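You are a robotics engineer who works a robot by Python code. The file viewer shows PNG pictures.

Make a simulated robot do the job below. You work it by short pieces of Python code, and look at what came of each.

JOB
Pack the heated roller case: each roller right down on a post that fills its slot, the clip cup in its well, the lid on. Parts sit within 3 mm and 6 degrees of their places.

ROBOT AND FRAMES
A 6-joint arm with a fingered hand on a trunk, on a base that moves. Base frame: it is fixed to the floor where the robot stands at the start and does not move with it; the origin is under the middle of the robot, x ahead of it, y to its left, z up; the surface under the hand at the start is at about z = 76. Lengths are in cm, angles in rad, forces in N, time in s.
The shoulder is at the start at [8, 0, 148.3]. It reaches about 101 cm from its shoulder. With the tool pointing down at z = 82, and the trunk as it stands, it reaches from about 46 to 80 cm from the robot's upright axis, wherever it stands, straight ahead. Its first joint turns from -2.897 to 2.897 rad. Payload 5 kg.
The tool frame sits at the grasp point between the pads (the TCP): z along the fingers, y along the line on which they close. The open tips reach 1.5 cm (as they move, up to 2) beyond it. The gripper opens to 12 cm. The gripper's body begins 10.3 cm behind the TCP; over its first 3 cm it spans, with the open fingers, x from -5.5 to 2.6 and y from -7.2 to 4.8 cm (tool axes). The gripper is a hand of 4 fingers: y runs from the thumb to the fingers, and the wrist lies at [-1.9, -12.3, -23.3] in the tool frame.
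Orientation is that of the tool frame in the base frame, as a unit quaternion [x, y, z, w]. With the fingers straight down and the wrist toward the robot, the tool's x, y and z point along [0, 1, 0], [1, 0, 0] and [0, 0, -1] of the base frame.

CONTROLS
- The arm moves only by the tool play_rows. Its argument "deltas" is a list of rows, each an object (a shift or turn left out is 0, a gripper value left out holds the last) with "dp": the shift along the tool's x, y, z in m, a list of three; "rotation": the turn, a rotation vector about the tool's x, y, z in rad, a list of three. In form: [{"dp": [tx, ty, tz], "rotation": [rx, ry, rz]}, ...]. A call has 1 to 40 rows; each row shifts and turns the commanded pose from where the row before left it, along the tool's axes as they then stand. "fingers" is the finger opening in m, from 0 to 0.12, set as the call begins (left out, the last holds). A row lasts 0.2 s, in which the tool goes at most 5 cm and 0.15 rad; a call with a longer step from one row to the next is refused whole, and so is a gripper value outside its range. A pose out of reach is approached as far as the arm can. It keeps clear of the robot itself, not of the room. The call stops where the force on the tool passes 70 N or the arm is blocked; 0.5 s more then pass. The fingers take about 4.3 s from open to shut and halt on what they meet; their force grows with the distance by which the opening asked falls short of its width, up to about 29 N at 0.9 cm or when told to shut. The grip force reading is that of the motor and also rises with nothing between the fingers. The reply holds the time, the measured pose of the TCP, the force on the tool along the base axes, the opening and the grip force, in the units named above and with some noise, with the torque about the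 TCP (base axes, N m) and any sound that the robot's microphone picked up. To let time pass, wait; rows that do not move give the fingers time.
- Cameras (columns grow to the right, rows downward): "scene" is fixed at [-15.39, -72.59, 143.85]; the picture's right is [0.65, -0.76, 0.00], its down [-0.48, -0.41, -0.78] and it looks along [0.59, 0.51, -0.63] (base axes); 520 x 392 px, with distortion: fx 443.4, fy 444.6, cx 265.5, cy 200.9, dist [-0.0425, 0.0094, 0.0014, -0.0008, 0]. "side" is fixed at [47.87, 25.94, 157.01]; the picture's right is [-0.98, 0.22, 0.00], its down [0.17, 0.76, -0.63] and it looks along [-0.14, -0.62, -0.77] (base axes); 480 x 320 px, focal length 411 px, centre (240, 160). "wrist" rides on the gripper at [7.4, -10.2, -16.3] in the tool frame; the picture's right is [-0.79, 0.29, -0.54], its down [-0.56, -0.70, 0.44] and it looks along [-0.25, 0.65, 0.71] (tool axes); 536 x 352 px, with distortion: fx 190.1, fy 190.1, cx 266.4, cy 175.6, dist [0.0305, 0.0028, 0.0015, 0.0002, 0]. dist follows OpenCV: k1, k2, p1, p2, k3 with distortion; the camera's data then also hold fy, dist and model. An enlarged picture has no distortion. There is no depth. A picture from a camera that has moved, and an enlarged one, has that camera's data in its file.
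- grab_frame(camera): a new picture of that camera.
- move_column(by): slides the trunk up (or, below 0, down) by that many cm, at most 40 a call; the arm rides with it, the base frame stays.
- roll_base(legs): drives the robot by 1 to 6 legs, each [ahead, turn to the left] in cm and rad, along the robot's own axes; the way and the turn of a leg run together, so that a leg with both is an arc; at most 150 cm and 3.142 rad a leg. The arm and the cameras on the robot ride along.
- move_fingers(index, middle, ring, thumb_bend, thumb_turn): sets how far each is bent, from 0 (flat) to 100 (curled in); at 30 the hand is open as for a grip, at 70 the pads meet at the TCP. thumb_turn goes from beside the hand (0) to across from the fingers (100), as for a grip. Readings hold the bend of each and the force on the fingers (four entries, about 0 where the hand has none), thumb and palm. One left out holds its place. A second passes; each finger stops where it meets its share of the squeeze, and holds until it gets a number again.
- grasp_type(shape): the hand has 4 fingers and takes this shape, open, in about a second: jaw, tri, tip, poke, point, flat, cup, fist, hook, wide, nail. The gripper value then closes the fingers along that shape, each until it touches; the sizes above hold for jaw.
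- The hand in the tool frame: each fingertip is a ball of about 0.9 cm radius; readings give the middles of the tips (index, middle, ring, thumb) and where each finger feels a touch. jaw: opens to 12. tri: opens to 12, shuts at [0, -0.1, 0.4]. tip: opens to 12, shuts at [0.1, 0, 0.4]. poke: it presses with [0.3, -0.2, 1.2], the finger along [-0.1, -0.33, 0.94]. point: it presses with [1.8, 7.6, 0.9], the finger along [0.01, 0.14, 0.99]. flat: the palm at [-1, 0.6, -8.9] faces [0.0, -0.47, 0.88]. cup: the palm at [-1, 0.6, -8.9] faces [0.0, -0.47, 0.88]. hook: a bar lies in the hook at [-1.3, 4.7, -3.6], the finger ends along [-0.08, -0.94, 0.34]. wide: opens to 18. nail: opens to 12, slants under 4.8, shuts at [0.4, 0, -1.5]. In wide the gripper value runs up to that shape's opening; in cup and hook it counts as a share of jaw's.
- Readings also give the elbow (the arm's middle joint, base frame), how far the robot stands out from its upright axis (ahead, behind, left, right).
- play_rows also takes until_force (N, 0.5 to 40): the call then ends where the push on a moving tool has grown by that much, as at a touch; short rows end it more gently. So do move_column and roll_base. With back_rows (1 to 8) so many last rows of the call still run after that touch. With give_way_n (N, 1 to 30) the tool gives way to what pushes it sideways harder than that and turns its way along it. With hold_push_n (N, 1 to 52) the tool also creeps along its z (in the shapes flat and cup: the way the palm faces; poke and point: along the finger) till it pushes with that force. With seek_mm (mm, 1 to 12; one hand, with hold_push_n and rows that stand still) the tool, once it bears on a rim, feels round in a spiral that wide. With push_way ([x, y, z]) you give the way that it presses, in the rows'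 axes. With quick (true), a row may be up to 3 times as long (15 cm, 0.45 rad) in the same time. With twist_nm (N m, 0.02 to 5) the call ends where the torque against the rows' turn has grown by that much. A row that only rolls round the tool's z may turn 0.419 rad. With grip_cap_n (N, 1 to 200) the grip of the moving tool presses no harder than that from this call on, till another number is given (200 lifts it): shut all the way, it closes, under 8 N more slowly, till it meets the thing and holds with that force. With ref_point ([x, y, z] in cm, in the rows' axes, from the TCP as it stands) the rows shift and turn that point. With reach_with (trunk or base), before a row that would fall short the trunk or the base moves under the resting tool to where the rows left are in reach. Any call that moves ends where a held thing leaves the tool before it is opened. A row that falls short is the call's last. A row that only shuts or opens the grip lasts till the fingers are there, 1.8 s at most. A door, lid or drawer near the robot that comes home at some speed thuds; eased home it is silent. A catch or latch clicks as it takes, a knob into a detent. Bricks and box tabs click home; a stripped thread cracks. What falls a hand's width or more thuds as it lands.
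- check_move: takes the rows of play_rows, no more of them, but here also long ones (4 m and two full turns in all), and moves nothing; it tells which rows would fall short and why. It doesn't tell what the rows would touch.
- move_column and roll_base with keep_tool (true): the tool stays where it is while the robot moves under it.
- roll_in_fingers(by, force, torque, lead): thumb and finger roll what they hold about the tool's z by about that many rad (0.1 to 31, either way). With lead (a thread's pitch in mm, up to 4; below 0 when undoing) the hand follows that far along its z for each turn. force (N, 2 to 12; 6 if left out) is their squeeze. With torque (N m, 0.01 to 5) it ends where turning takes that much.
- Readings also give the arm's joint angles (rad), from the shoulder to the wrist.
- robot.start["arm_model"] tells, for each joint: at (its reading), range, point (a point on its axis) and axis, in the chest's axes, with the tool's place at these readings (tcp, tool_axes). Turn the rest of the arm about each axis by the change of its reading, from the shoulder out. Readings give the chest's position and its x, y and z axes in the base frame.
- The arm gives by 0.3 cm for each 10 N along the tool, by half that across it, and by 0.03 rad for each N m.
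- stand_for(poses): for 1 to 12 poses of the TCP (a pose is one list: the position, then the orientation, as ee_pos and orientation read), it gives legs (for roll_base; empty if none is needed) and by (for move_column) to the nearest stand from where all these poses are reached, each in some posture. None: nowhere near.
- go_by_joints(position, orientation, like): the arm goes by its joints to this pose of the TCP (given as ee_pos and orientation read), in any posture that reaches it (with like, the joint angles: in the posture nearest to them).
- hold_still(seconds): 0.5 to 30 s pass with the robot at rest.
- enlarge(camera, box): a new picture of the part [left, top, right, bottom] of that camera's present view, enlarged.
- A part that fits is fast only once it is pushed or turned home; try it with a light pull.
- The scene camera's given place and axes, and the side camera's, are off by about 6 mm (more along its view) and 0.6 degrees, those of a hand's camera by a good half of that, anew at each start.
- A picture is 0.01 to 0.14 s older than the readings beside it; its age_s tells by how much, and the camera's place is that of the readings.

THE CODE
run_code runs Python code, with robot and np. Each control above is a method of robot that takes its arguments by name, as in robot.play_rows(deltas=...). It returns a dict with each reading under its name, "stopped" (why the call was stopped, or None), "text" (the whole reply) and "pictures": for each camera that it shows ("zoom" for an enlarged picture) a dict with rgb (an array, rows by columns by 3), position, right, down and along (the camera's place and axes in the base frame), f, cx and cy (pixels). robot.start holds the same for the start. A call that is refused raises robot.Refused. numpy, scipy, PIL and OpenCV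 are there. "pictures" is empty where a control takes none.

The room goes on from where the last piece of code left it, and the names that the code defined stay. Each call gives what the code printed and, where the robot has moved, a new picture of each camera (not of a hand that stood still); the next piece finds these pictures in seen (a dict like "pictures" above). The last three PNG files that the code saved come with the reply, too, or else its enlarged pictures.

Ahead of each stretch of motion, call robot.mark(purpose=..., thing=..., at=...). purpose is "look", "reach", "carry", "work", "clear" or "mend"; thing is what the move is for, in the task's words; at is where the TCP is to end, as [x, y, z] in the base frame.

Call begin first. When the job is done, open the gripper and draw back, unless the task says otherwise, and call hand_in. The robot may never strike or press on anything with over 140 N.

Request:
begin()

```text
The code runs in /workdir/runs/start0.
t: 0.0
ee_pos: [43.94, -56.37, 101.3]
orientation: [0.707, 0.707, 0.0, 0.001]
wrist_force: [-0.3, -0.6, -0.1]
ft_torque: [0.01, 0.0, 0.02]
finger_gap: 11.95
gripper_force: 0.1
shape: jaw
bend: [30.0, 30.0, 30.0, 30.0, 97.0]
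finger forces: [0.1, 0.0, 0.0, 0.0, 0.0, 0.0]
fingertips: [[0.87, 6.78, 0.44], [-1.42, 6.92, 0.57], [-3.58, 6.92, -0.03], [-0.03, -6.79, 0.15]]
joint angles: [1.187, 0.698, 0.0, 1.136, 0.592, -1.56, -1.11]
elbow: [18.81, -27.27, 119.73]
trunk travel left (down, up): [-76.2, 7.8]
robot x, y, heading: [-0.04, -0.28, -0.001]
stands out: [53.1, 29.6, 33.8, 63.6]
chest position: [0.04, -0.0, 148.36]
chest axes: [[1.0, 0.0, -0.0001], [0.0, 1.0, 0.0002], [0.0001, -0.0002, 1.0]]
at 0 s; pictures: scene, wrist, side
```

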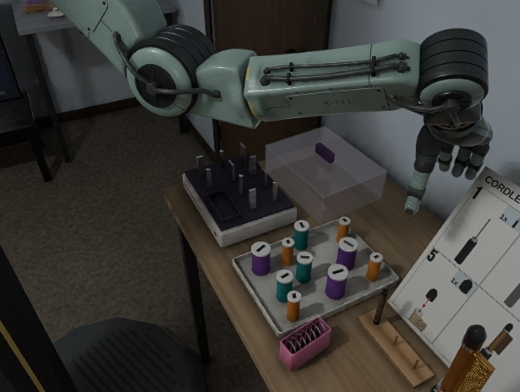

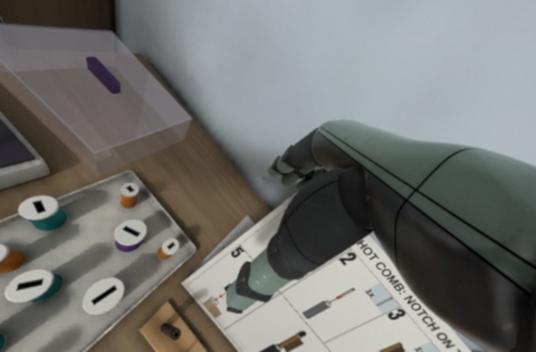

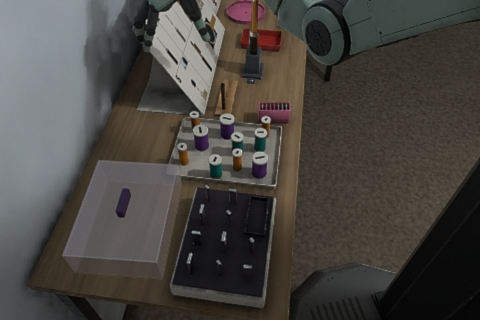

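```python
from PIL import Image
import json
print({k:(v if k not in('pictures',) else list(v.keys())) for k,v in robot.start.items()})
for c,p in robot.start['pictures'].items():
    print(c,{k:(v if k!='rgb' else v.shape) for k,v in p.items()})
r=robot.enlarge(camera='side',box=[160,170,290,310])
print(r.keys(), r['text'])
p=r['pictures']['zoom']; print({k:(v if k!='rgb' else v.shape) for k,v in p.items()})
Z={}
Z['side_case']=p
Z['side_tray']=robot.enlarge(camera='side',box=[165,90,300,195])['pictures']['zoom']
Z['scene_case']=robot.enlarge(camera='scene',box=[175,135,305,250])['pictures']['zoom']
```

```text
{'stopped': None, 'text': 't: 0.0\nee_pos: [43.94, -56.37, 101.3]\norientation: [0.707, 0.707, 0.0, 0.001]\nwrist_force: [-0.3, -0.6, -0.1]\nft_torque: [0.01, 0.0, 0.02]\nfinger_gap: 11.95\ngripper_force: 0.1\nshape: jaw\nbend: [30.0, 30.0, 30.0, 30.0, 97.0]\nfinger forces: [0.1, 0.0, 0.0, 0.0, 0.0, 0.0]\nfingertips: [[0.87, 6.78, 0.44], [-1.42, 6.92, 0.57], [-3.58, 6.92, -0.03], [-0.03, -6.79, 0.15]]\njoint angles: [1.187, 0.698, 0.0, 1.136, 0.592, -1.56, -1.11]\nelbow: [18.81, -27.27, 119.73]\ntrunk travel left (down, up): [-76.2, 7.8]\nrobot x, y, heading: [-0.04, -0.28, -0.001]\nstands out: [53.1, 29.6, 33.8, 63.6]\nchest position: [0.04, -0.0, 148.36]\nchest axes: [[1.0, 0.0, -0.0001], [0.0, 1.0, 0.0002], [0.0001, -0.0002, 1.0]]', 't': 0.0, 'ee_pos': [43.94, -56.37, 101.3], 'orientation': [0.707, 0.707, 0.0, 0.001], 'wrist_force': [-0.3, -0.6, -0.1], 'ft_torque': [0.01, 0.0, 0.02], 'finger_gap': 11.95, 'gripper_force': 0.1, 'shape': 'jaw', 'bend': [30.0, 30.0, 30.0, 30.0, 97.0], 'finger forces': [0.1, 0.0, 0.0, 0.0, 0.0, 0.0], 'fingertips': [[0.87, 6.78, 0.44], [-1.42, 6.92, 0.57], [-3.58, 6.92, -0.03], [-0.03, -6.79, 0.15]], 'joint angles': [1.187, 0.698, 0.0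, 1.136, 0.592, -1.56, -1.11], 'elbow': [18.81, -27.27, 119.73], 'trunk travel left (down, up)': [-76.2, 7.8], 'robot x, y, heading': [-0.04, -0.28, -0.001], 'stands out': [53.1, 29.6, 33.8, 63.6], 'chest position': [0.04, -0.0, 148.36], 'chest axes': [[1.0, 0.0, -0.0001], [0.0, 1.0, 0.0002], [0.0001, -0.0002, 1.0]], 'pictures': ['scene', 'wrist', 'side'], 'arm_model': {'at': [1.18665, 0.69743, 0.0, 1.13603, 0.59149, -1.56032, -1.10933], 'range': [[-2.86234, 2.86234], [-1.15192, 2.16421], [0.0, 0.0], [0.03491, 2.56563], [-2.86234, 2.86234], [-2.00713, 2.00713], [-3.00197, 3.00197]], 'point': [[7.99, 0.03, 10.51], [7.99, 0.03, 0.01], [10.93, -7.24, -9.35], [18.9, -26.97, -28.71], [23.22, -37.64, -29.62], [31.58, -58.33, -23.61], [35.79, -58.33, -29.2]], 'axis': [[0.0001, -0.0002, -1.0], [-0.9271, -0.3748, 0.0], [0.0, 0.0, 0.0], [-0.9271, -0.3748, 0.0], [0.3619, -0.8952, 0.2599], [-0.7153, -0.4455, -0.5384], [0.6016, -0.0004, -0.7988]], 'slides': [False, False, False, False, False, False, False], 'tcp': [43.87, -56.4, -46.91], 'tool_axes': [[0.0001, 1.0, -0.0005], [1.0, -0.0001, -0.0003], [-0.0003, -0.0005, -1.0]]}}
scene {'position': array([-15.39, -72.59, 143.85]), 'right': array([ 0.6517, -0.7585,  0.    ]), 'down': array([-0.4786, -0.4112, -0.7758]), 'along': array([ 0.5884,  0.5055, -0.631 ]), 'f': 443.4, 'cx': 265.5, 'cy': 200.9, 'fy': 444.6, 'dist': array([-0.0425,  0.0094,  0.0014, -0.0008,  0.    ]), 'model': 'radial', 'age_s': 0.091, 'rgb': (392, 520, 3)}
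wrist {'position': array([ 33.77, -49.  , 117.51]), 'right': array([ 0.2885, -0.7891,  0.5423]), 'down': array([-0.7003, -0.5602, -0.4424]), 'along': array([ 0.6529, -0.2521, -0.7142]), 'f': 190.1, 'cx': 266.4, 'cy': 175.6, 'fy': 190.1, 'dist': array([0.0305, 0.0028, 0.0015, 0.0002, 0.    ]), 'model': 'radial', 'age_s': 0.094, 'rgb': (352, 536, 3)}
side {'position': array([ 47.87,  25.94, 157.01]), 'right': array([-0.9761,  0.2175,  0.    ]), 'down': array([ 0.1683,  0.7554, -0.6332]), 'along': array([-0.1377, -0.6181, -0.774 ]), 'f': 410.9, 'cx': 240.0, 'cy': 160.0, 'age_s': 0.094, 'rgb': (320, 480, 3)}
dict_keys(['stopped', 'text', '2.29 times; it has an f, cx and cy of its own', 'pictures']) 2.29 times; it has an f, cx and cy of its own
{'position': array([ 47.87,  25.94, 157.01]), 'right': array([-0.9761,  0.2175,  0.    ]), 'down': array([ 0.1683,  0.7554, -0.6332]), 'along': array([-0.1377, -0.6181, -0.774 ]), 'f': 939.3, 'cx': 274.3, 'cy': -22.9, 'age_s': 0.094, 'rgb': (320, 480, 3)}
at 0 s; pictures: 002_zoom.png, 003_zoom.png, 004_zoom.png
```

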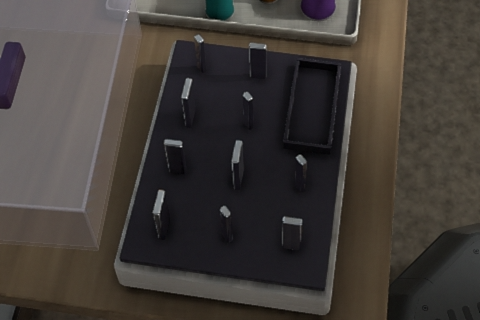

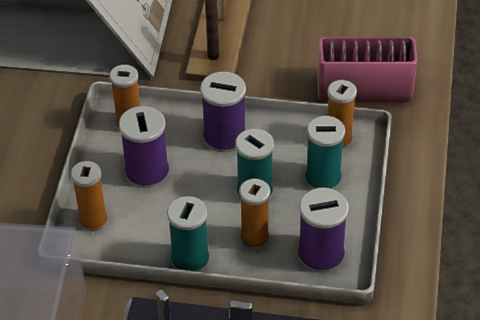

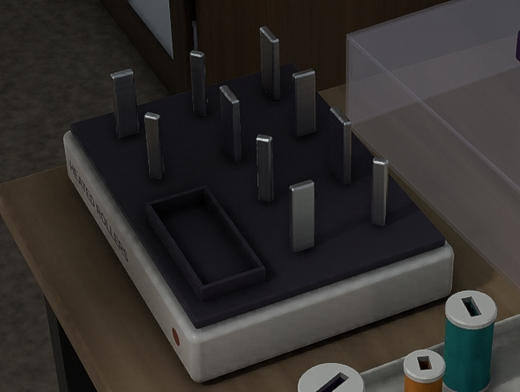

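```python
import cv2
def zoom(cam,box):
    return robot.enlarge(camera=cam,box=box)['pictures']['zoom']
def save(p,name,scale=2,gamma=1.0):
    a=p['rgb'] if isinstance(p,dict) else p
    a=(255*(a/255.)**gamma).astype(np.uint8)
    a=cv2.resize(a,None,fx=scale,fy=scale,interpolation=cv2.INTER_CUBIC)
    Image.fromarray(a).save(name)
Z['scene_tray']=zoom('scene',[228,208,400,338])
Z['scene_cup']=zoom('scene',[262,308,348,373])
Z['scene_lid']=zoom('scene',[255,120,395,225])
save(Z['scene_tray'],'a.png',2,.7);save(Z['scene_cup'],'b.png',2,.7);save(Z['scene_lid'],'c.png',2,.7)
```

```text
at 0 s; pictures: a.png, b.png, c.png
```

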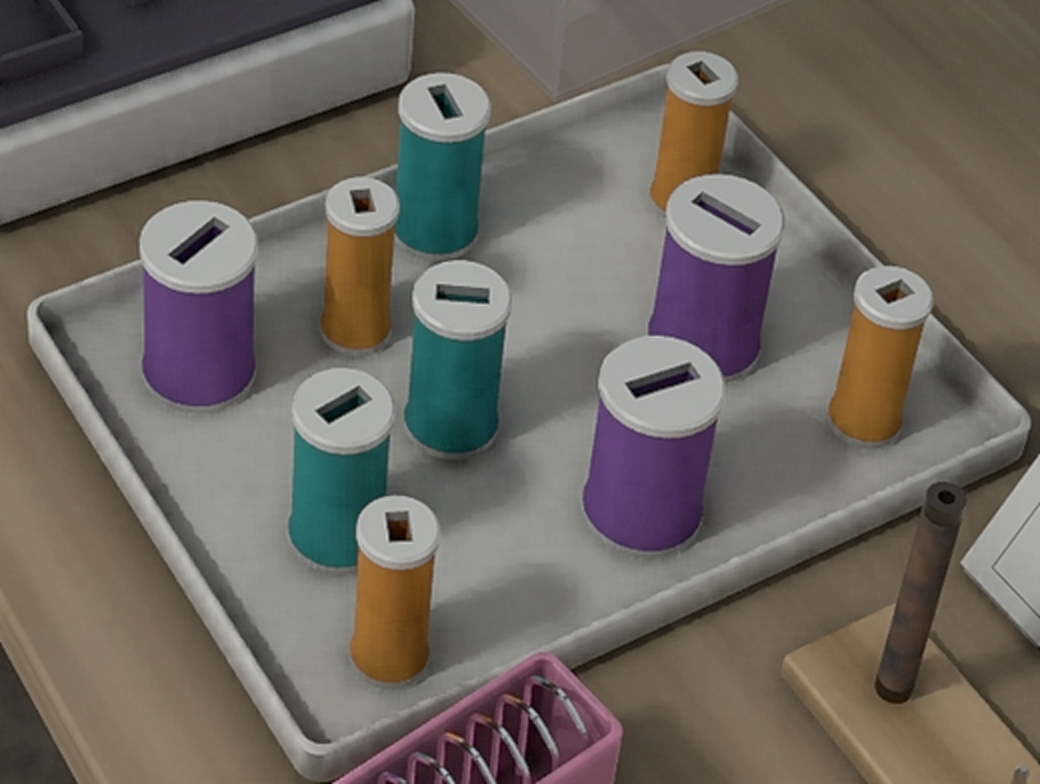

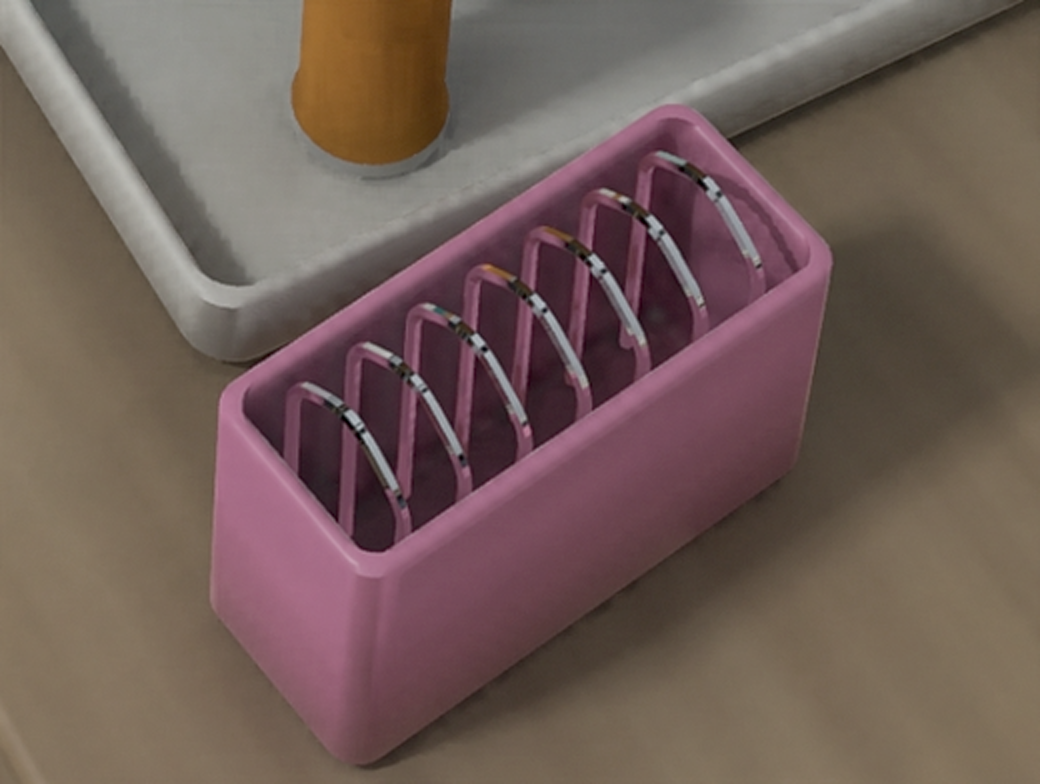

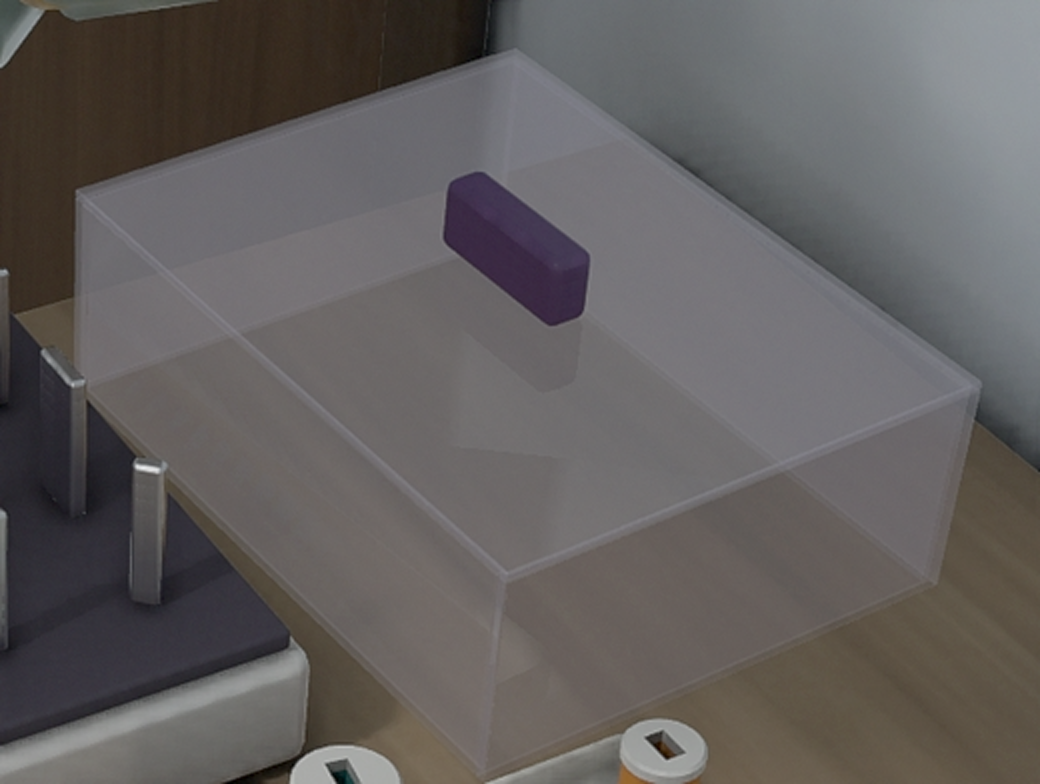

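```python
SZ={'scene':(520,392),'side':(480,320),'wrist':(536,352)}
def mosaic(cam,box,k=6,navg=1):
    W,H=SZ[cam]; tw,th=W/k,H/k
    l,t,r,b=box
    nx=max(1,int(np.ceil((r-l-tw)/(tw*0.85)))+1); ny=max(1,int(np.ceil((b-t-th)/(th*0.85)))+1)
    tiles=[]
    for y in np.linspace(t,max(t,b-th),ny):
        for x in np.linspace(l,max(l,r-tw),nx):
            x=min(x,W-tw); y=min(y,H-th)
            for _ in range(navg):
                tiles.append(zoom(cam,[float(x),float(y),float(x+tw),float(y+th)]))
    F=tiles[0]['f']
    xs=[];ys=[]
    for p in tiles:
        h,w=p['rgb'].shape[:2]
        xs+= [(0-p['cx'])/p['f']*F,(w-1-p['cx'])/p['f']*F]; ys+=[(0-p['cy'])/p['f']*F,(h-1-p['cy'])/p['f']*F]
    cx=-np.floor(min(xs)); cy=-np.floor(min(ys))
    w=int(max(xs)+cx)+1; h=int(max(ys)+cy)+1
    acc=np.zeros((h,w,3));wt=np.zeros((h,w,1))
    for p in tiles:
        s=F/p['f']
        M=np.array([[s,0,cx-s*p['cx']],[0,s,cy-s*p['cy']]])
        m=np.zeros(p['rgb'].shape[:2],np.float32); m[2:-2,2:-2]=1
        m=cv2.distanceTransform(m.astype(np.uint8),cv2.DIST_L2,3)
        mm=cv2.warpAffine(m,M,(w,h))[...,None]
        acc+=mm*cv2.warpAffine(p['rgb'].astype(np.float32),M,(w,h),flags=cv2.INTER_CUBIC,borderMode=cv2.BORDER_REPLICATE); wt+=mm
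    q={kk:tiles[0][kk] for kk in('position','right','down','along')}
    q.update(f=F,cx=cx,cy=cy,rgb=np.clip(acc/np.maximum(wt,1e-6),0,255).astype(np.uint8),cam=cam)
    return q
import time
t0=time.time()
M={}
M['side_case']=mosaic('side',[165,180,282,310])
M['scene_case']=mosaic('scene',[178,138,300,250])
print(time.time()-t0,[(m['rgb'].shape,m['f']) for m in M.values()])
save(M['side_case'],'a.png',1.5,.6);save(M['scene_case'],'b.png',1.5,.6)
```

```text
4.179288864135742 [((781, 703, 3), 2465.6), ((671, 731, 3), 2652.8)]
at 0 s; pictures: a.png, b.png
```

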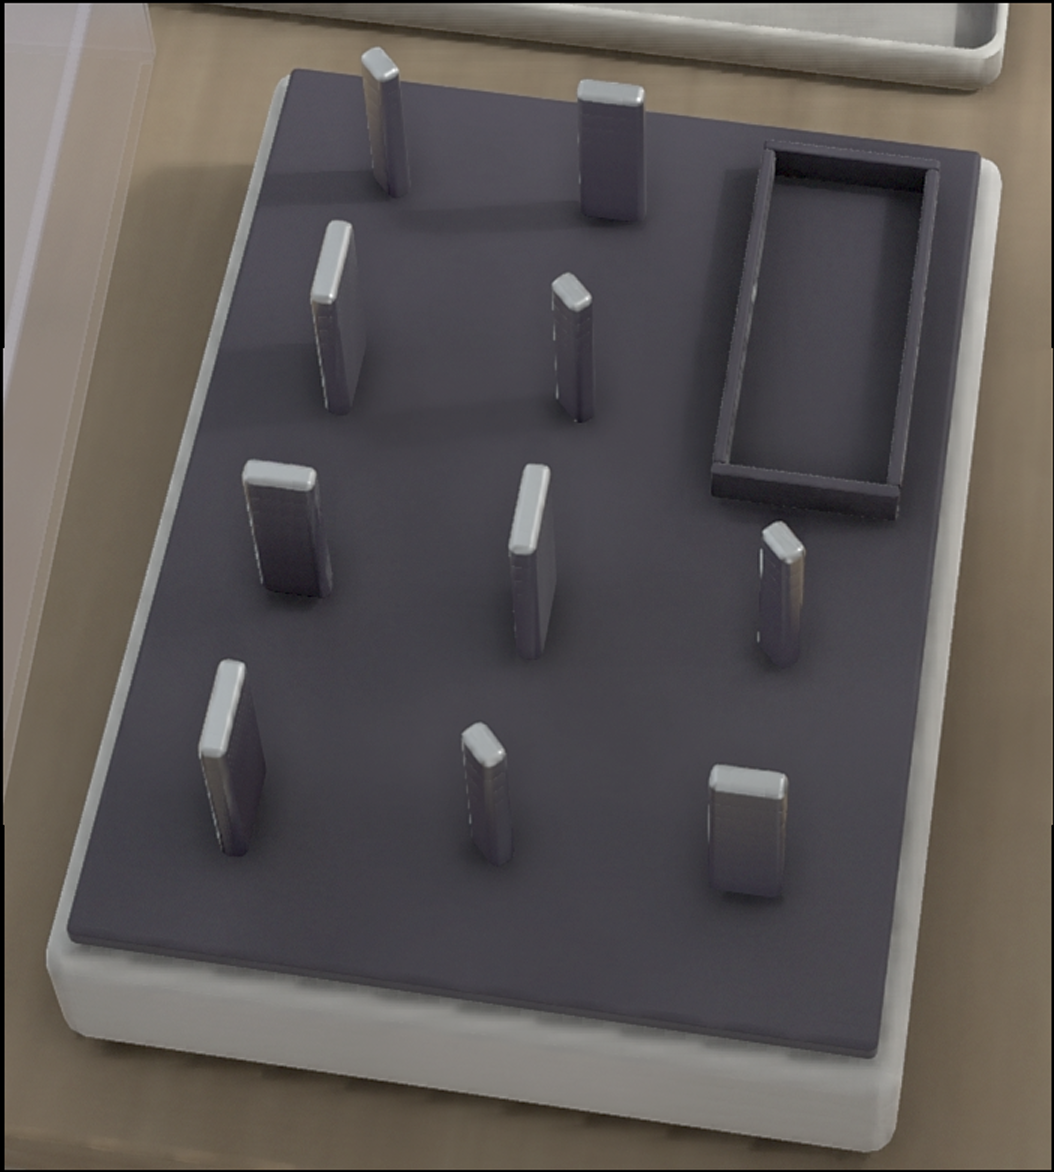

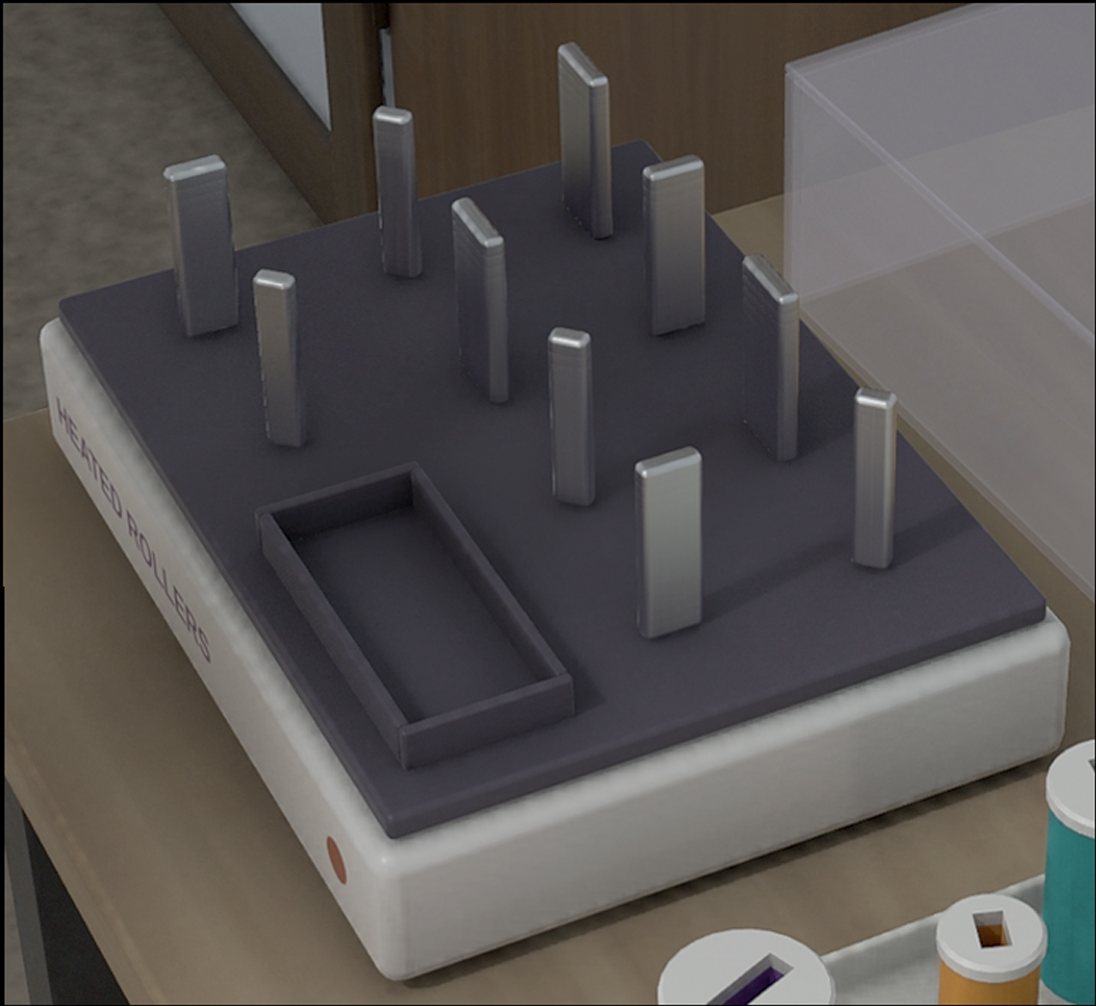

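```python
M['side_tray']=mosaic('side',[165,95,298,192])
M['scene_tray']=mosaic('scene',[228,210,402,374])
M['side_lid']=mosaic('side',[58,155,186,285])
M['scene_lid']=mosaic('scene',[260,122,392,226])
M['wrist0']=mosaic('wrist',[0,20,205,350],k=4)
save(M['side_tray'],'a.png',1.5,.8);save(M['scene_tray'],'b.png',1,.8);save(M['wrist0'],'c.png',1,.8)
print(M['wrist0']['position'],M['wrist0']['along'])
```

```text
[ 33.77 -49.   117.51] [ 0.6529 -0.2521 -0.7142]
at 0 s; pictures: a.png, b.png, c.png
```

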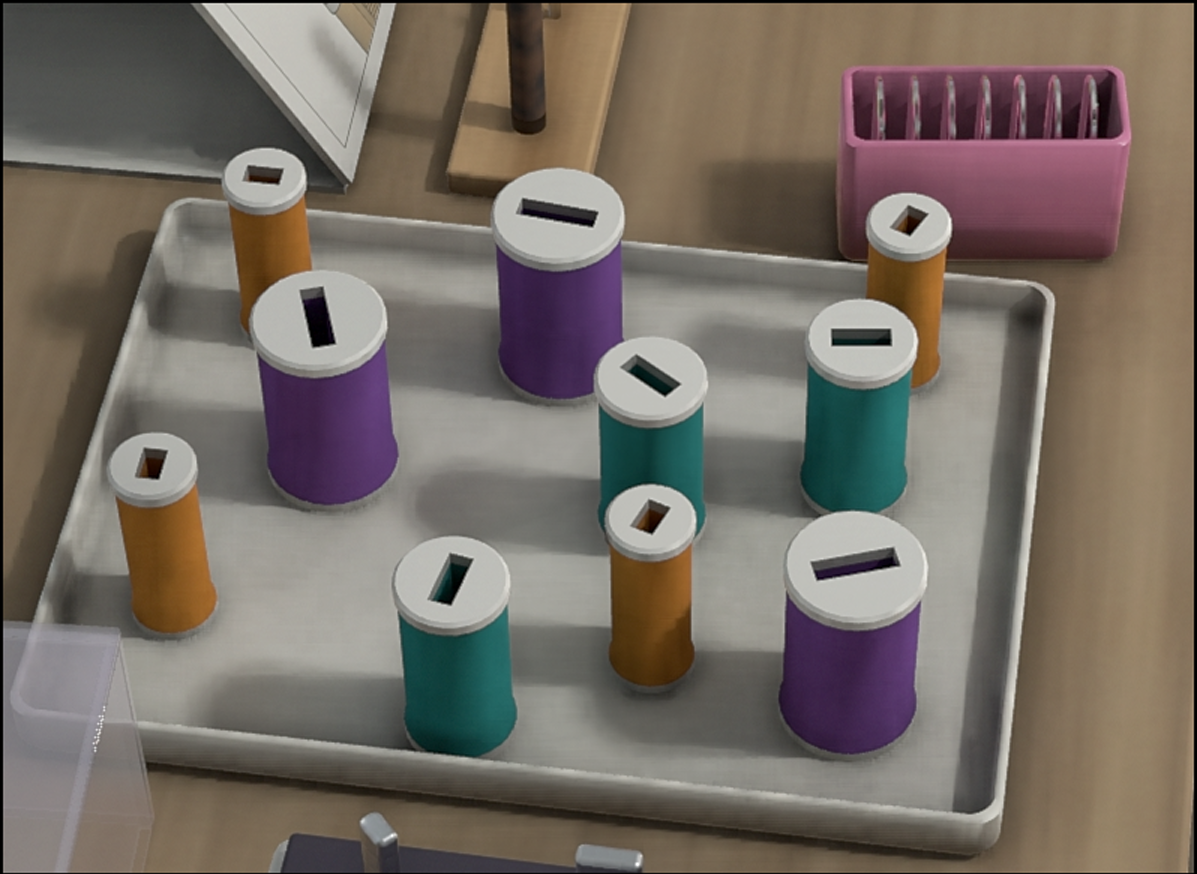

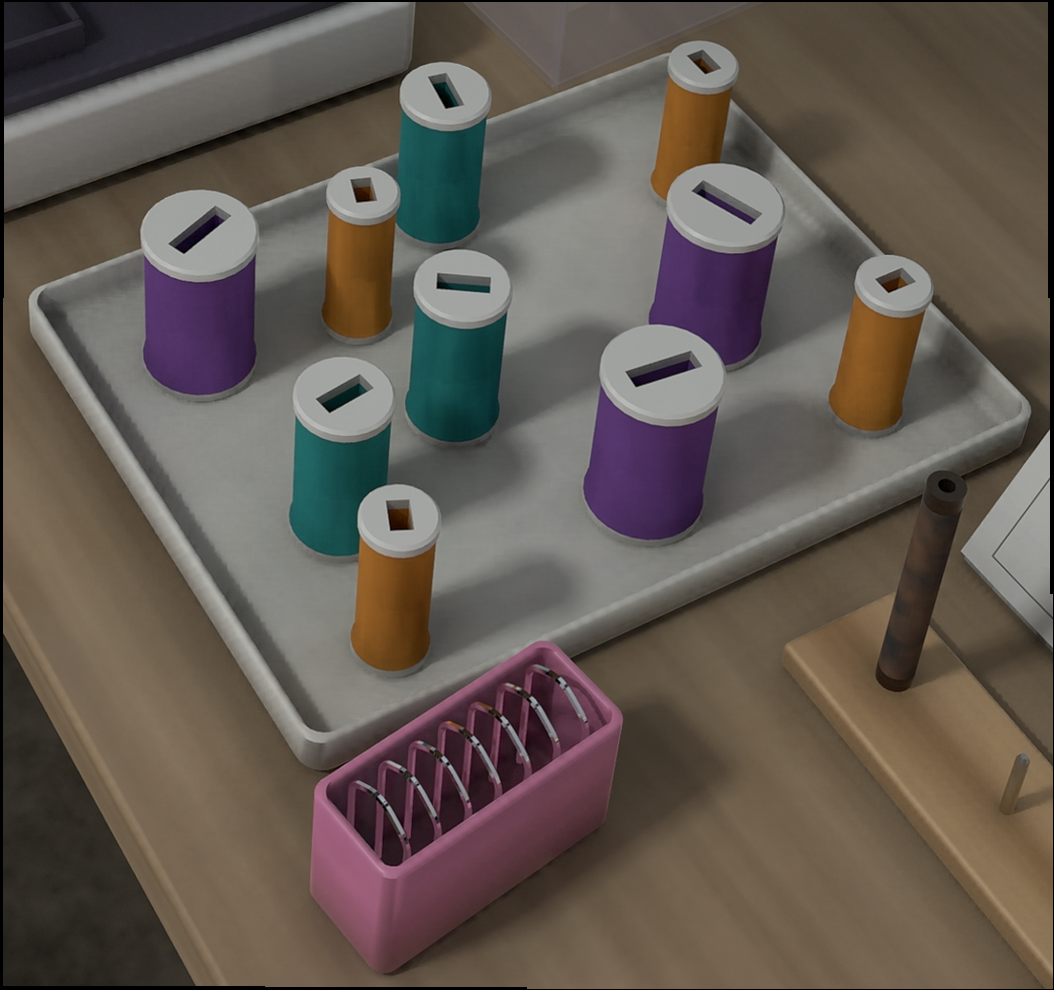

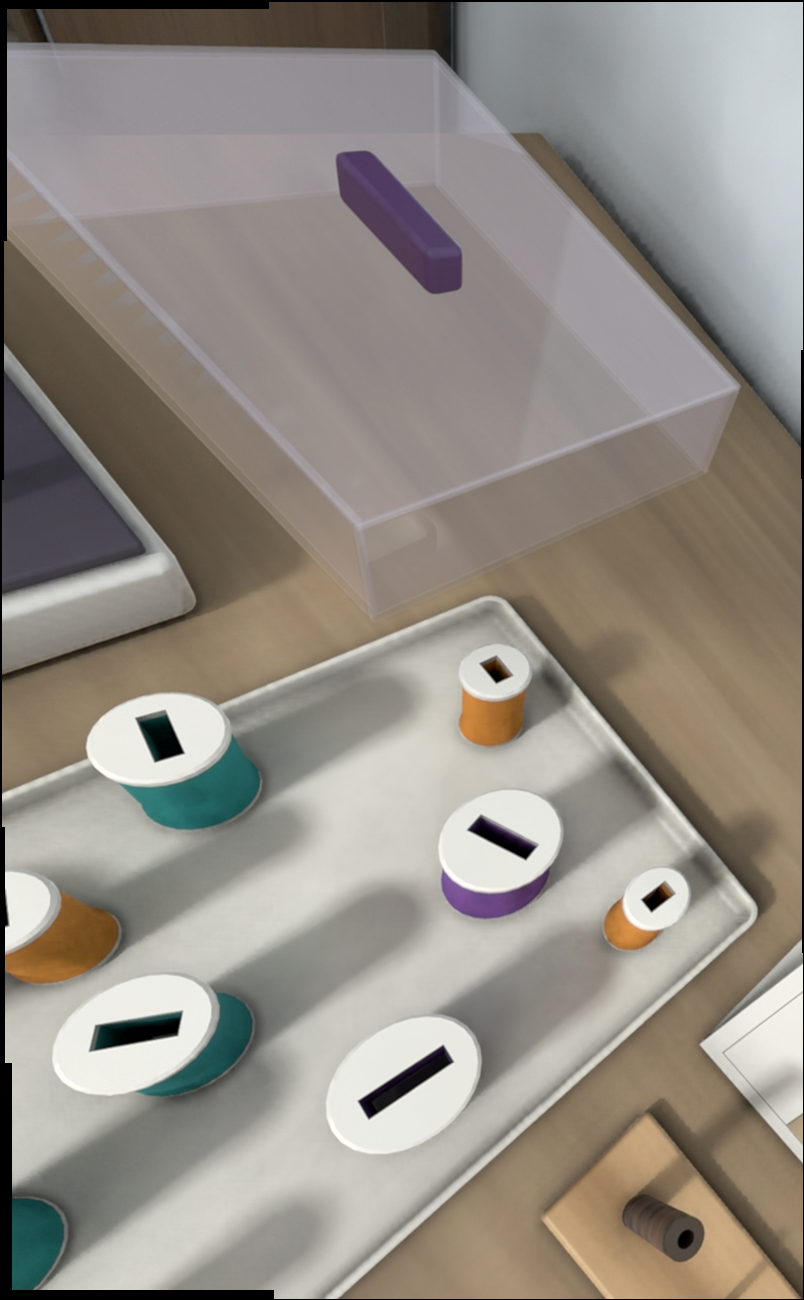

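```python
from scipy.spatial.transform import Rotation as Rot
from scipy.optimize import least_squares
from scipy import ndimage as ndi
np.set_printoptions(precision=3,suppress=True,linewidth=150)
def camR(p):
    R=np.array([p['right'],p['down'],p['along']]).T
    u,s,vt=np.linalg.svd(R); return u@vt
CAL={'scene':np.zeros(6),'side':np.zeros(6),'wrist':np.zeros(6)}  # in camera axes: dpos, drot
def pose(p,cal=None):
    c=(cal or CAL)[p['cam']]; R=camR(p)
    return np.array(p['position'])+R@c[:3], R@Rot.from_rotvec(c[3:]).as_matrix()
def proj(p,X,cal=None):
    C,R=pose(p,cal); Y=(np.asarray(X,float)-C)@R
    return np.stack([p['f']*Y[...,0]/Y[...,2]+p['cx'],p['f']*Y[...,1]/Y[...,2]+p['cy']],-1)
def ray(p,uv,cal=None):
    C,R=pose(p,cal); uv=np.asarray(uv,float)
    d=np.stack([(uv[...,0]-p['cx'])/p['f'],(uv[...,1]-p['cy'])/p['f'],np.ones(uv.shape[:-1])],-1)@R.T
    return C,d/np.linalg.norm(d,axis=-1,keepdims=True)
def onz(p,uv,z,cal=None):
    C,d=ray(p,uv,cal); return C+d*((z-C[2])/d[...,2])[...,None]
def tri(obs,cal=None):
    A=np.zeros((3,3));b=np.zeros(3);rs=[]
    for p,uv in obs:
        C,d=ray(p,uv,cal);P=np.eye(3)-np.outer(d,d);A+=P;b+=P@C;rs.append((P,C))
    X=np.linalg.solve(A,b); return X,[float(np.round(np.linalg.norm(P@(X-C)),3)) for P,C in rs]
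def un(uv,s): return (np.array(uv,float)+.5)/s-.5
RO={'P1':[(855,563),(200,230),None],'O1':[(651,517),(363,190),None],'T1':[(451,579),(446,91),(160,736)],'O2':[(152,463),(703,62),(496,669)],
'T2':[(861,337),(344,393),None],'T3':[(651,375),(463,283),(136,1031)],'P2':[(318,317),(727,202),(503,837)],'O3':[(909,221),(399,515),None],'P3':[(558,212),(663,369),(406,1082)],'O4':[(264,175),(895,280),(658,896)]}
PO={'s1':[(380,63),(876,396)],'m1':[(611,91),(668,459)],'l1':[(331,260),(770,277)],'s2':[(571,290),(570,336)],'m2':[(280,473),(673,166)],'l2':[(530,507),(477,220)],'s3':[(783,540),(274,278)],'l3':[(223,706),(583,62)],'s4':[(483,744),(393,114)],'m3':[(748,780),(194,166)]}
OBS={}
for k,(a,b,c) in RO.items():
    OBS[k]=[(M['side_tray'],un(a,1.5)),(M['scene_tray'],un(b,1))]+([(M['wrist0'],un(c,1))] if c else [])
for k,(a,b) in PO.items():
    OBS[k]=[(M['side_case'],un(a,1.5)),(M['scene_case'],un(b,1.5))]
for k,o in OBS.items(): print(k,*tri(o))
keys=list(OBS)
def unpack(x):
    cal={'scene':x[:6],'side':x[6:12],'wrist':x[12:18]}
    P={k:np.array([x[20+2*i],x[21+2*i],x[18] if k in RO else x[19]]) for i,k in enumerate(keys)}
    return cal,P
SIG=np.array([.35,.35,.6,.006,.006,.006]*2+[.2,.2,.35,.0035,.0035,.0035])
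def res(x):
    cal,P=unpack(x); r=[x[:18]/SIG]
    for k in keys:
        for p,uv in OBS[k]: r.append((proj(p,P[k],cal)-uv)/0.7)
    return np.concatenate(r)
x0=np.r_[np.zeros(18),83,85,np.concatenate([tri(OBS[k])[0][:2] for k in keys])]
s=least_squares(res,x0); cal,P=unpack(s.x); print(cal, np.sqrt(np.mean(s.fun[18:]**2)))
for k in keys: print(k,P[k])
print(np.sqrt(np.diag(np.linalg.inv(s.jac.T@s.jac)))[:24])
CAL.update({k:v.copy() for k,v in cal.items()})
```

```text
P1 [ 29.901 -32.708  83.147] [0.137, 0.137]
O1 [ 34.753 -35.469  83.079] [0.096, 0.096]
T1 [ 39.815 -34.857  82.984] [0.504, 0.41, 0.782]
O2 [ 46.913 -40.557  82.819] [0.442, 0.407, 0.746]
T2 [ 27.687 -40.47   83.053] [0.204, 0.204]
T3 [ 33.128 -40.683  83.097] [0.615, 0.295, 0.76]
P2 [ 41.668 -44.889  82.876] [0.53, 0.346, 0.759]
O3 [ 25.211 -44.533  82.978] [0.245, 0.245]
P3 [ 34.31  -47.365  83.041] [0.65, 0.259, 0.767]
O4 [ 42.268 -50.763  82.819] [0.549, 0.315, 0.745]
s1 [ 43.77  -24.45   87.018] [0.076, 0.076]
m1 [ 38.676 -22.414  87.099] [0.029, 0.029]
l1 [ 45.764 -19.347  87.081] [0.101, 0.101]
s2 [ 40.684 -17.352  87.141] [0.069, 0.069]
m2 [ 47.73  -14.272  87.173] [0.161, 0.161]
l2 [ 42.655 -12.24   87.242] [0.117, 0.117]
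s3 [ 37.576 -10.259  87.28 ] [0.063, 0.063]
l3 [49.722 -9.188 87.275] [0.217, 0.217]
s4 [44.665 -7.171 87.288] [0.166, 0.166]
m3 [39.572 -5.161 87.381] [0.102, 0.102]
{'scene': array([-0.045,  0.275, -0.062, -0.007, -0.003, -0.01 ]), 'side': array([ 0.207, -0.336, -0.192, -0.002,  0.007,  0.007]), 'wrist': array([-0.038, -0.135,  0.257,  0.001, -0.   ,  0.003])} 0.31888626981651236
P1 [ 29.003 -33.072  82.796]
O1 [ 33.852 -35.829  82.796]
T1 [ 39.396 -34.965  82.796]
O2 [ 46.42  -40.674  82.796]
T2 [ 26.773 -40.818  82.796]
T3 [ 32.714 -40.757  82.796]
P2 [ 41.212 -44.981  82.796]
O3 [ 24.284 -44.871  82.796]
P3 [ 33.885 -47.449  82.796]
O4 [ 41.792 -50.828  82.796]
s1 [ 42.915 -24.805  86.616]
m1 [ 37.82  -22.776  86.616]
l1 [ 44.938 -19.692  86.616]
s2 [ 39.851 -17.7    86.616]
m2 [ 46.94  -14.602  86.616]
l2 [ 41.854 -12.569  86.616]
s3 [ 36.756 -10.578  86.616]
l3 [48.97  -9.495 86.616]
s4 [43.896 -7.464 86.616]
m3 [38.785 -5.448 86.616]
[0.244 0.244 0.376 0.002 0.002 0.002 0.265 0.275 0.451 0.002 0.002 0.002 0.17  0.173 0.26  0.003 0.003 0.003 0.325 0.306 0.208 0.189 0.213 0.188]
at 0 s; pictures: none, as the robot has not moved
```

```python
def rect(p,c,half=2.5,n=200,ax=None,cal=None):
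    # top view centred at c (x up the picture is +y, right is +x)
    u=np.linspace(-half,half,n); U,V=np.meshgrid(u,-u)
    a,b=ax if ax is not None else (np.array([1.,0,0]),np.array([0,1.,0]))
    X=np.asarray(c)+U[...,None]*a+V[...,None]*b
    uv=proj(p,X,cal).astype(np.float32)
    return cv2.remap(p['rgb'],uv[...,0],uv[...,1],cv2.INTER_CUBIC)
def grid(ims,nc):
    ims=list(ims)
    while len(ims)%nc: ims.append(np.zeros_like(ims[0]))
    return np.vstack([np.hstack(ims[i:i+nc]) for i in range(0,len(ims),nc)])
ks=list(RO)
save(grid([rect(M[m],P[k]) for h in(ks[:5],ks[5:]) for m in('side_tray','scene_tray') for k in h],5),'a.png',1.2)
ks=list(PO)
save(grid([rect(M[m],P[k],1.5) for h in(ks[:5],ks[5:]) for m in('side_case','scene_case') for k in h],5),'b.png',1.2,.7)
M['scene_hand0']=mosaic('scene',[395,100,500,220]); M['side_hand0']=mosaic('side',[125,0,225,60])
save(M['scene_hand0'],'c.png',1.3,.7)
```

```text
at 0 s; pictures: a.png, b.png, c.png
```

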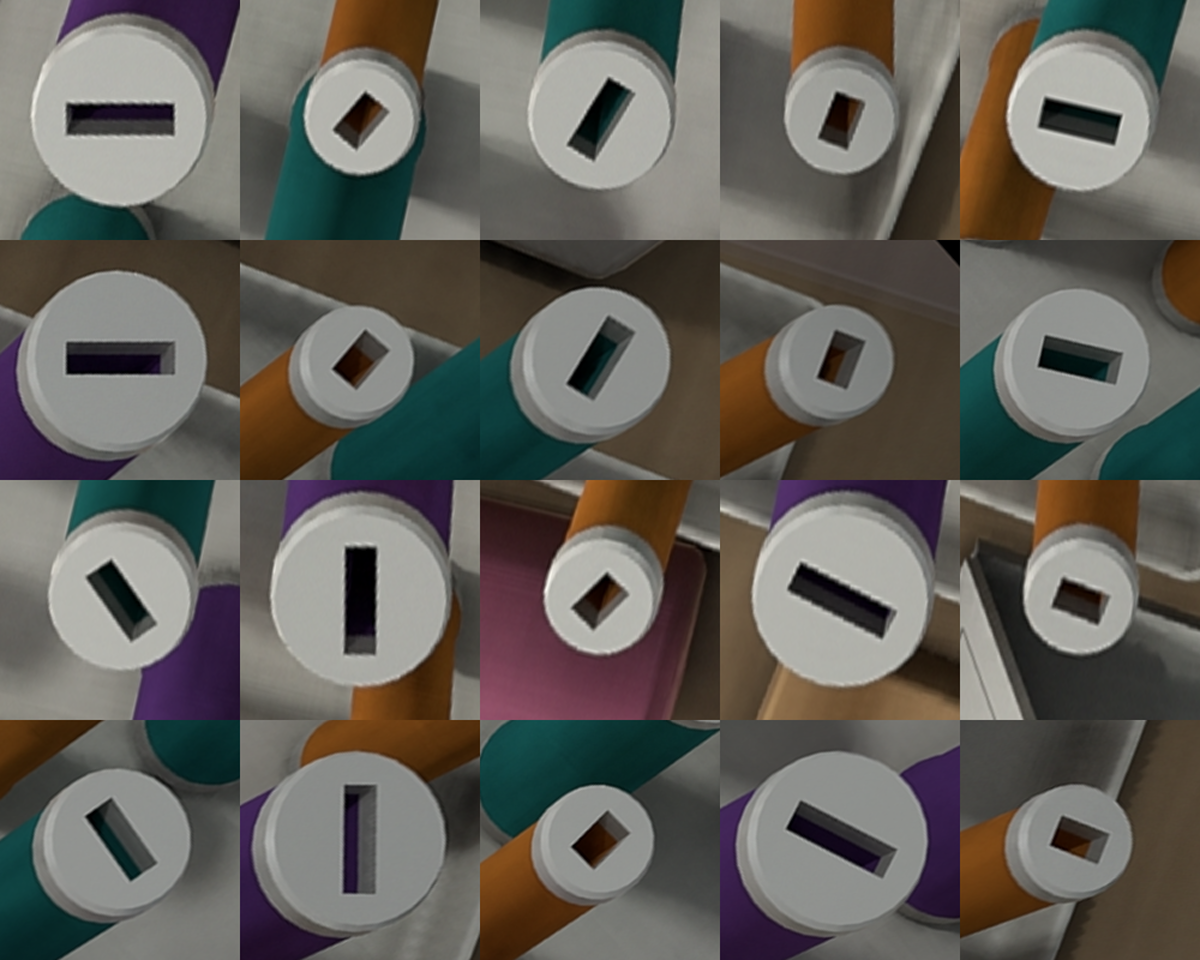

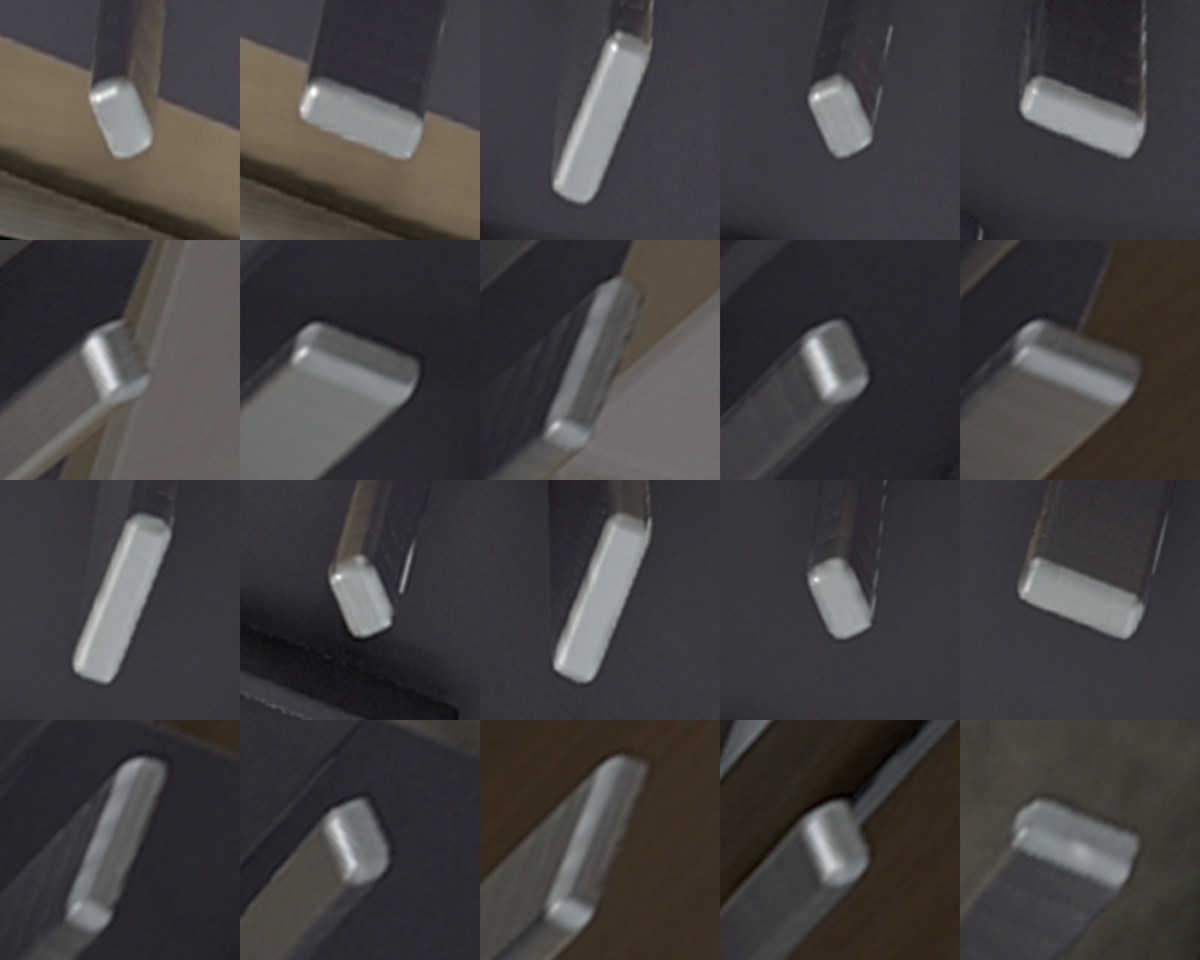

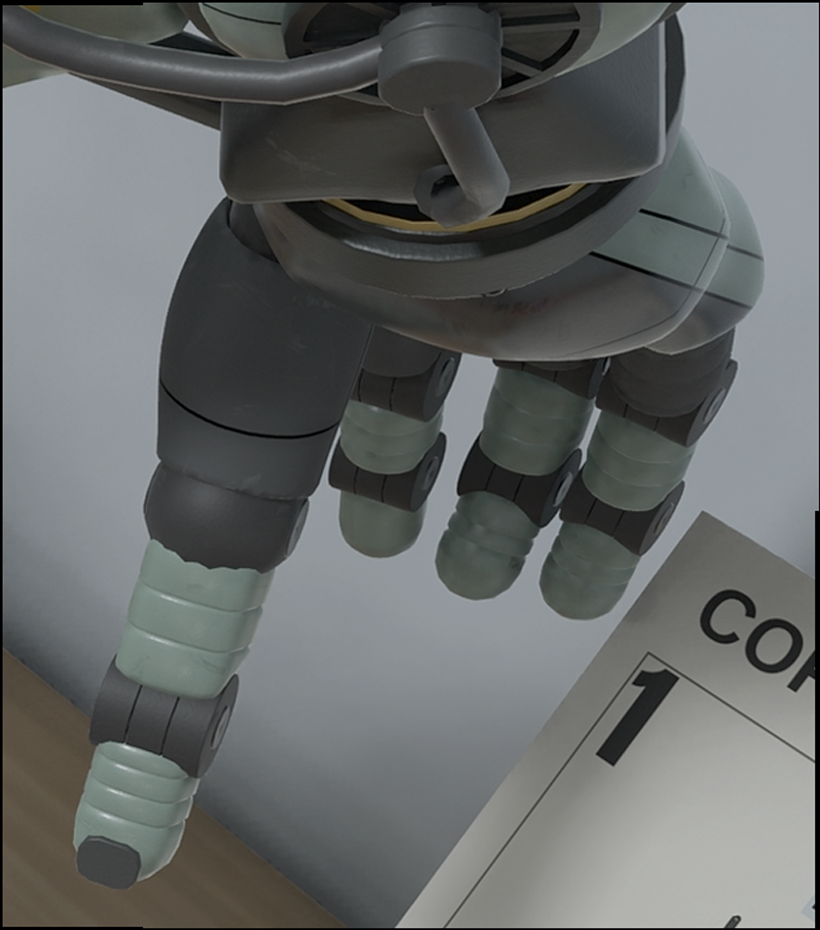

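```python
def samp(p,uv):
    g=p.get('g')
    if g is None: g=p['g']=p['rgb'].astype(np.float32)
    return np.stack([ndi.map_coordinates(g[...,c],[uv[...,1],uv[...,0]],order=1,mode='nearest') for c in range(3)],-1)
SL={'P':2.26,'T':1.66,'O':1.03}; RAD={'P':1.85,'T':1.53,'O':1.2}
def fitslot(p,c,ang,L,W=0.68,it=3,cal=None,rng=0.15):
    c=np.array(c,float)
    for _ in range(it):
        a=np.array([np.cos(ang),np.sin(ang),0]);b=np.array([-np.sin(ang),np.cos(ang),0])
        pts=[]
        for si,(n,t,d,e) in enumerate([(a,b,L/2,W/2),(-a,b,L/2,W/2),(b,a,W/2,L/2),(-b,a,W/2,L/2)]):
            for s_ in np.linspace(-e+.08,e-.08,int(e*40)):
                r=np.linspace(rng,-rng,61)
                X=c+t*s_+(d+r)[:,None]*n
                g=samp(p,proj(p,X,cal)).mean(-1)
                w=np.median(g[:8]); dg=-np.gradient(ndi.gaussian_filter1d(g,2))
                i=int(np.argmax(g<w-0.1*w))
                lo=max(0,i-4);hi=min(60,i+8); j=lo+int(np.argmax(dg[lo:hi]))
                lo=max(0,j-5);hi=min(61,j+6); ww=np.maximum(dg[lo:hi]-dg[j]*.5,0)+1e-9
                rr=(r[lo:hi]*ww).sum()/ww.sum()
                pts.append((si,c+t*s_+(d+rr)*n))
        S=np.array([q[0] for q in pts]);X=np.array([q[1] for q in pts])
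        def f(v):
            a=np.array([np.cos(v[2]),np.sin(v[2])]);b=np.array([-a[1],a[0]])
            N=np.array([a,-a,b,-b])[S];D=np.array([v[3],v[3],v[4],v[4]])[S]/2
            return ((X[:,:2]-v[:2])*N).sum(1)-D
        s=least_squares(f,[c[0],c[1],ang,L,W],loss='soft_l1',f_scale=.01);v=s.x
        c[:2]=v[:2];ang,L,W=v[2:]
    return c,ang,L,W,np.median(np.abs(s.fun))
A0=dict(P1=0,O1=52,T1=60,O2=73,T2=-12,T3=-57,P2=90,O3=45,P3=-27,O4=-17)
ANG={}
for k in RO:
    o=[];aa=[]
    for p,uv in OBS[k]:
        c,a,L,W,e=fitslot(p,P[k],np.radians(A0[k]),SL[k[0]])
        print(k,p['cam'],c,'%.1f %.3f %.3f %.3f'%(np.degrees(a),L,W,e)); o.append((p,proj(p,c)));aa.append(np.degrees(a))
    OBS[k]=o;ANG[k]=np.mean(aa)
def T2(a,b,m1='side_case',m2='scene_case',s1=1.5,s2=1.5): return tri([(M[m1],un(a,s1)),(M[m2],un(b,s2))])
print('deck',T2((292,68),(1047,603)),T2((980,153),(392,828)),T2((877,1050),(59,300)),T2((67,935),(645,140)),sep='\n')
print('well',T2((767,141),(573,678)),T2((941,161),(404,732)),T2((900,487),(256,511)),T2((712,464),(417,461)),sep='\n')
print('cup',*[T2(a,b,'side_tray','scene_tray',1.5,1) for a,b in [((843,67),(626,713)),((1123,66),(386,882)),((1132,142),(311,789)),((840,143),(544,636))]],sep='\n')
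save(M['side_lid'],'a.png',1.4,.8);save(M['scene_lid'],'b.png',1.4,.7);save(M['side_hand0'],'c.png',1.5,.7)
```

```text
P1 side [ 29.008 -33.056  82.796] 0.0 2.266 0.670 0.006
P1 scene [ 29.016 -33.035  82.796] -0.0 2.278 0.680 0.001
O1 side [ 33.874 -35.848  82.796] 49.5 1.069 0.666 0.004
O1 scene [ 33.873 -35.824  82.796] 49.9 1.082 0.680 0.004
T1 side [ 39.425 -34.952  82.796] 58.4 1.670 0.668 0.005
T1 scene [ 39.42  -34.929  82.796] 58.6 1.682 0.680 0.003
T1 wrist [ 39.402 -34.951  82.796] 58.5 1.647 0.664 0.001
O2 side [ 46.461 -40.684  82.796] 68.6 1.071 0.671 0.005
O2 scene [ 46.444 -40.667  82.796] 68.9 1.082 0.677 0.003
O2 wrist [ 46.427 -40.681  82.796] 69.0 1.056 0.659 0.002
T2 side [ 26.773 -40.843  82.796] -13.1 1.663 0.669 0.000
T2 scene [ 26.783 -40.816  82.796] -13.0 1.677 0.680 0.002
T3 side [ 32.742 -40.774  82.796] -54.8 1.661 0.660 0.003
T3 scene [ 32.738 -40.749  82.796] -55.3 1.671 0.683 0.005
T3 wrist [ 32.736 -40.75   82.796] -54.9 1.669 0.659 0.002
P2 side [ 41.224 -44.992  82.796] 89.6 2.267 0.662 0.005
P2 scene [ 41.21  -44.969  82.796] 89.3 2.278 0.681 0.002
P2 wrist [ 41.222 -44.972  82.796] 89.6 2.246 0.661 0.001
O3 side [ 24.291 -44.899  82.796] 44.9 1.063 0.663 0.004
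O3 scene [ 24.3   -44.87   82.796] 45.2 1.080 0.679 0.003
P3 side [ 33.925 -47.464  82.796] -27.0 2.266 0.668 0.006
P3 scene [ 33.919 -47.437  82.796] -27.1 2.275 0.680 0.003
P3 wrist [ 33.923 -47.44   82.796] -27.0 2.263 0.650 0.001
O4 side [ 41.806 -50.854  82.796] -21.8 1.073 0.673 0.007
O4 scene [ 41.79  -50.824  82.796] -21.5 1.080 0.680 0.003
O4 wrist [ 41.815 -50.83   82.796] -21.6 1.062 0.650 0.002
deck
(array([ 44.725, -28.903,  81.343]), [0.021, 0.021])
(array([ 28.584, -22.586,  81.255]), [0.012, 0.012])
(array([36.984, -1.347, 81.407]), [0.039, 0.039])
(array([53.138, -7.712, 81.315]), [0.052, 0.052])
well
(array([ 33.916, -23.224,  82.666]), [0.044, 0.044])
(array([ 29.956, -21.664,  82.715]), [0.038, 0.038])
(array([ 33.249, -13.253,  82.767]), [0.005, 0.005])
(array([ 37.263, -14.787,  82.77 ]), [0.013, 0.013])
cup
(array([ 24.038, -53.029,  81.28 ]), [0.029, 0.029])
(array([ 15.783, -51.249,  81.177]), [0.0, 0.0])
(array([ 16.551, -48.042,  81.224]), [0.031, 0.031])
(array([ 24.821, -49.881,  81.168]), [0.118, 0.118])
at 0 s; pictures: a.png, b.png, c.png
```

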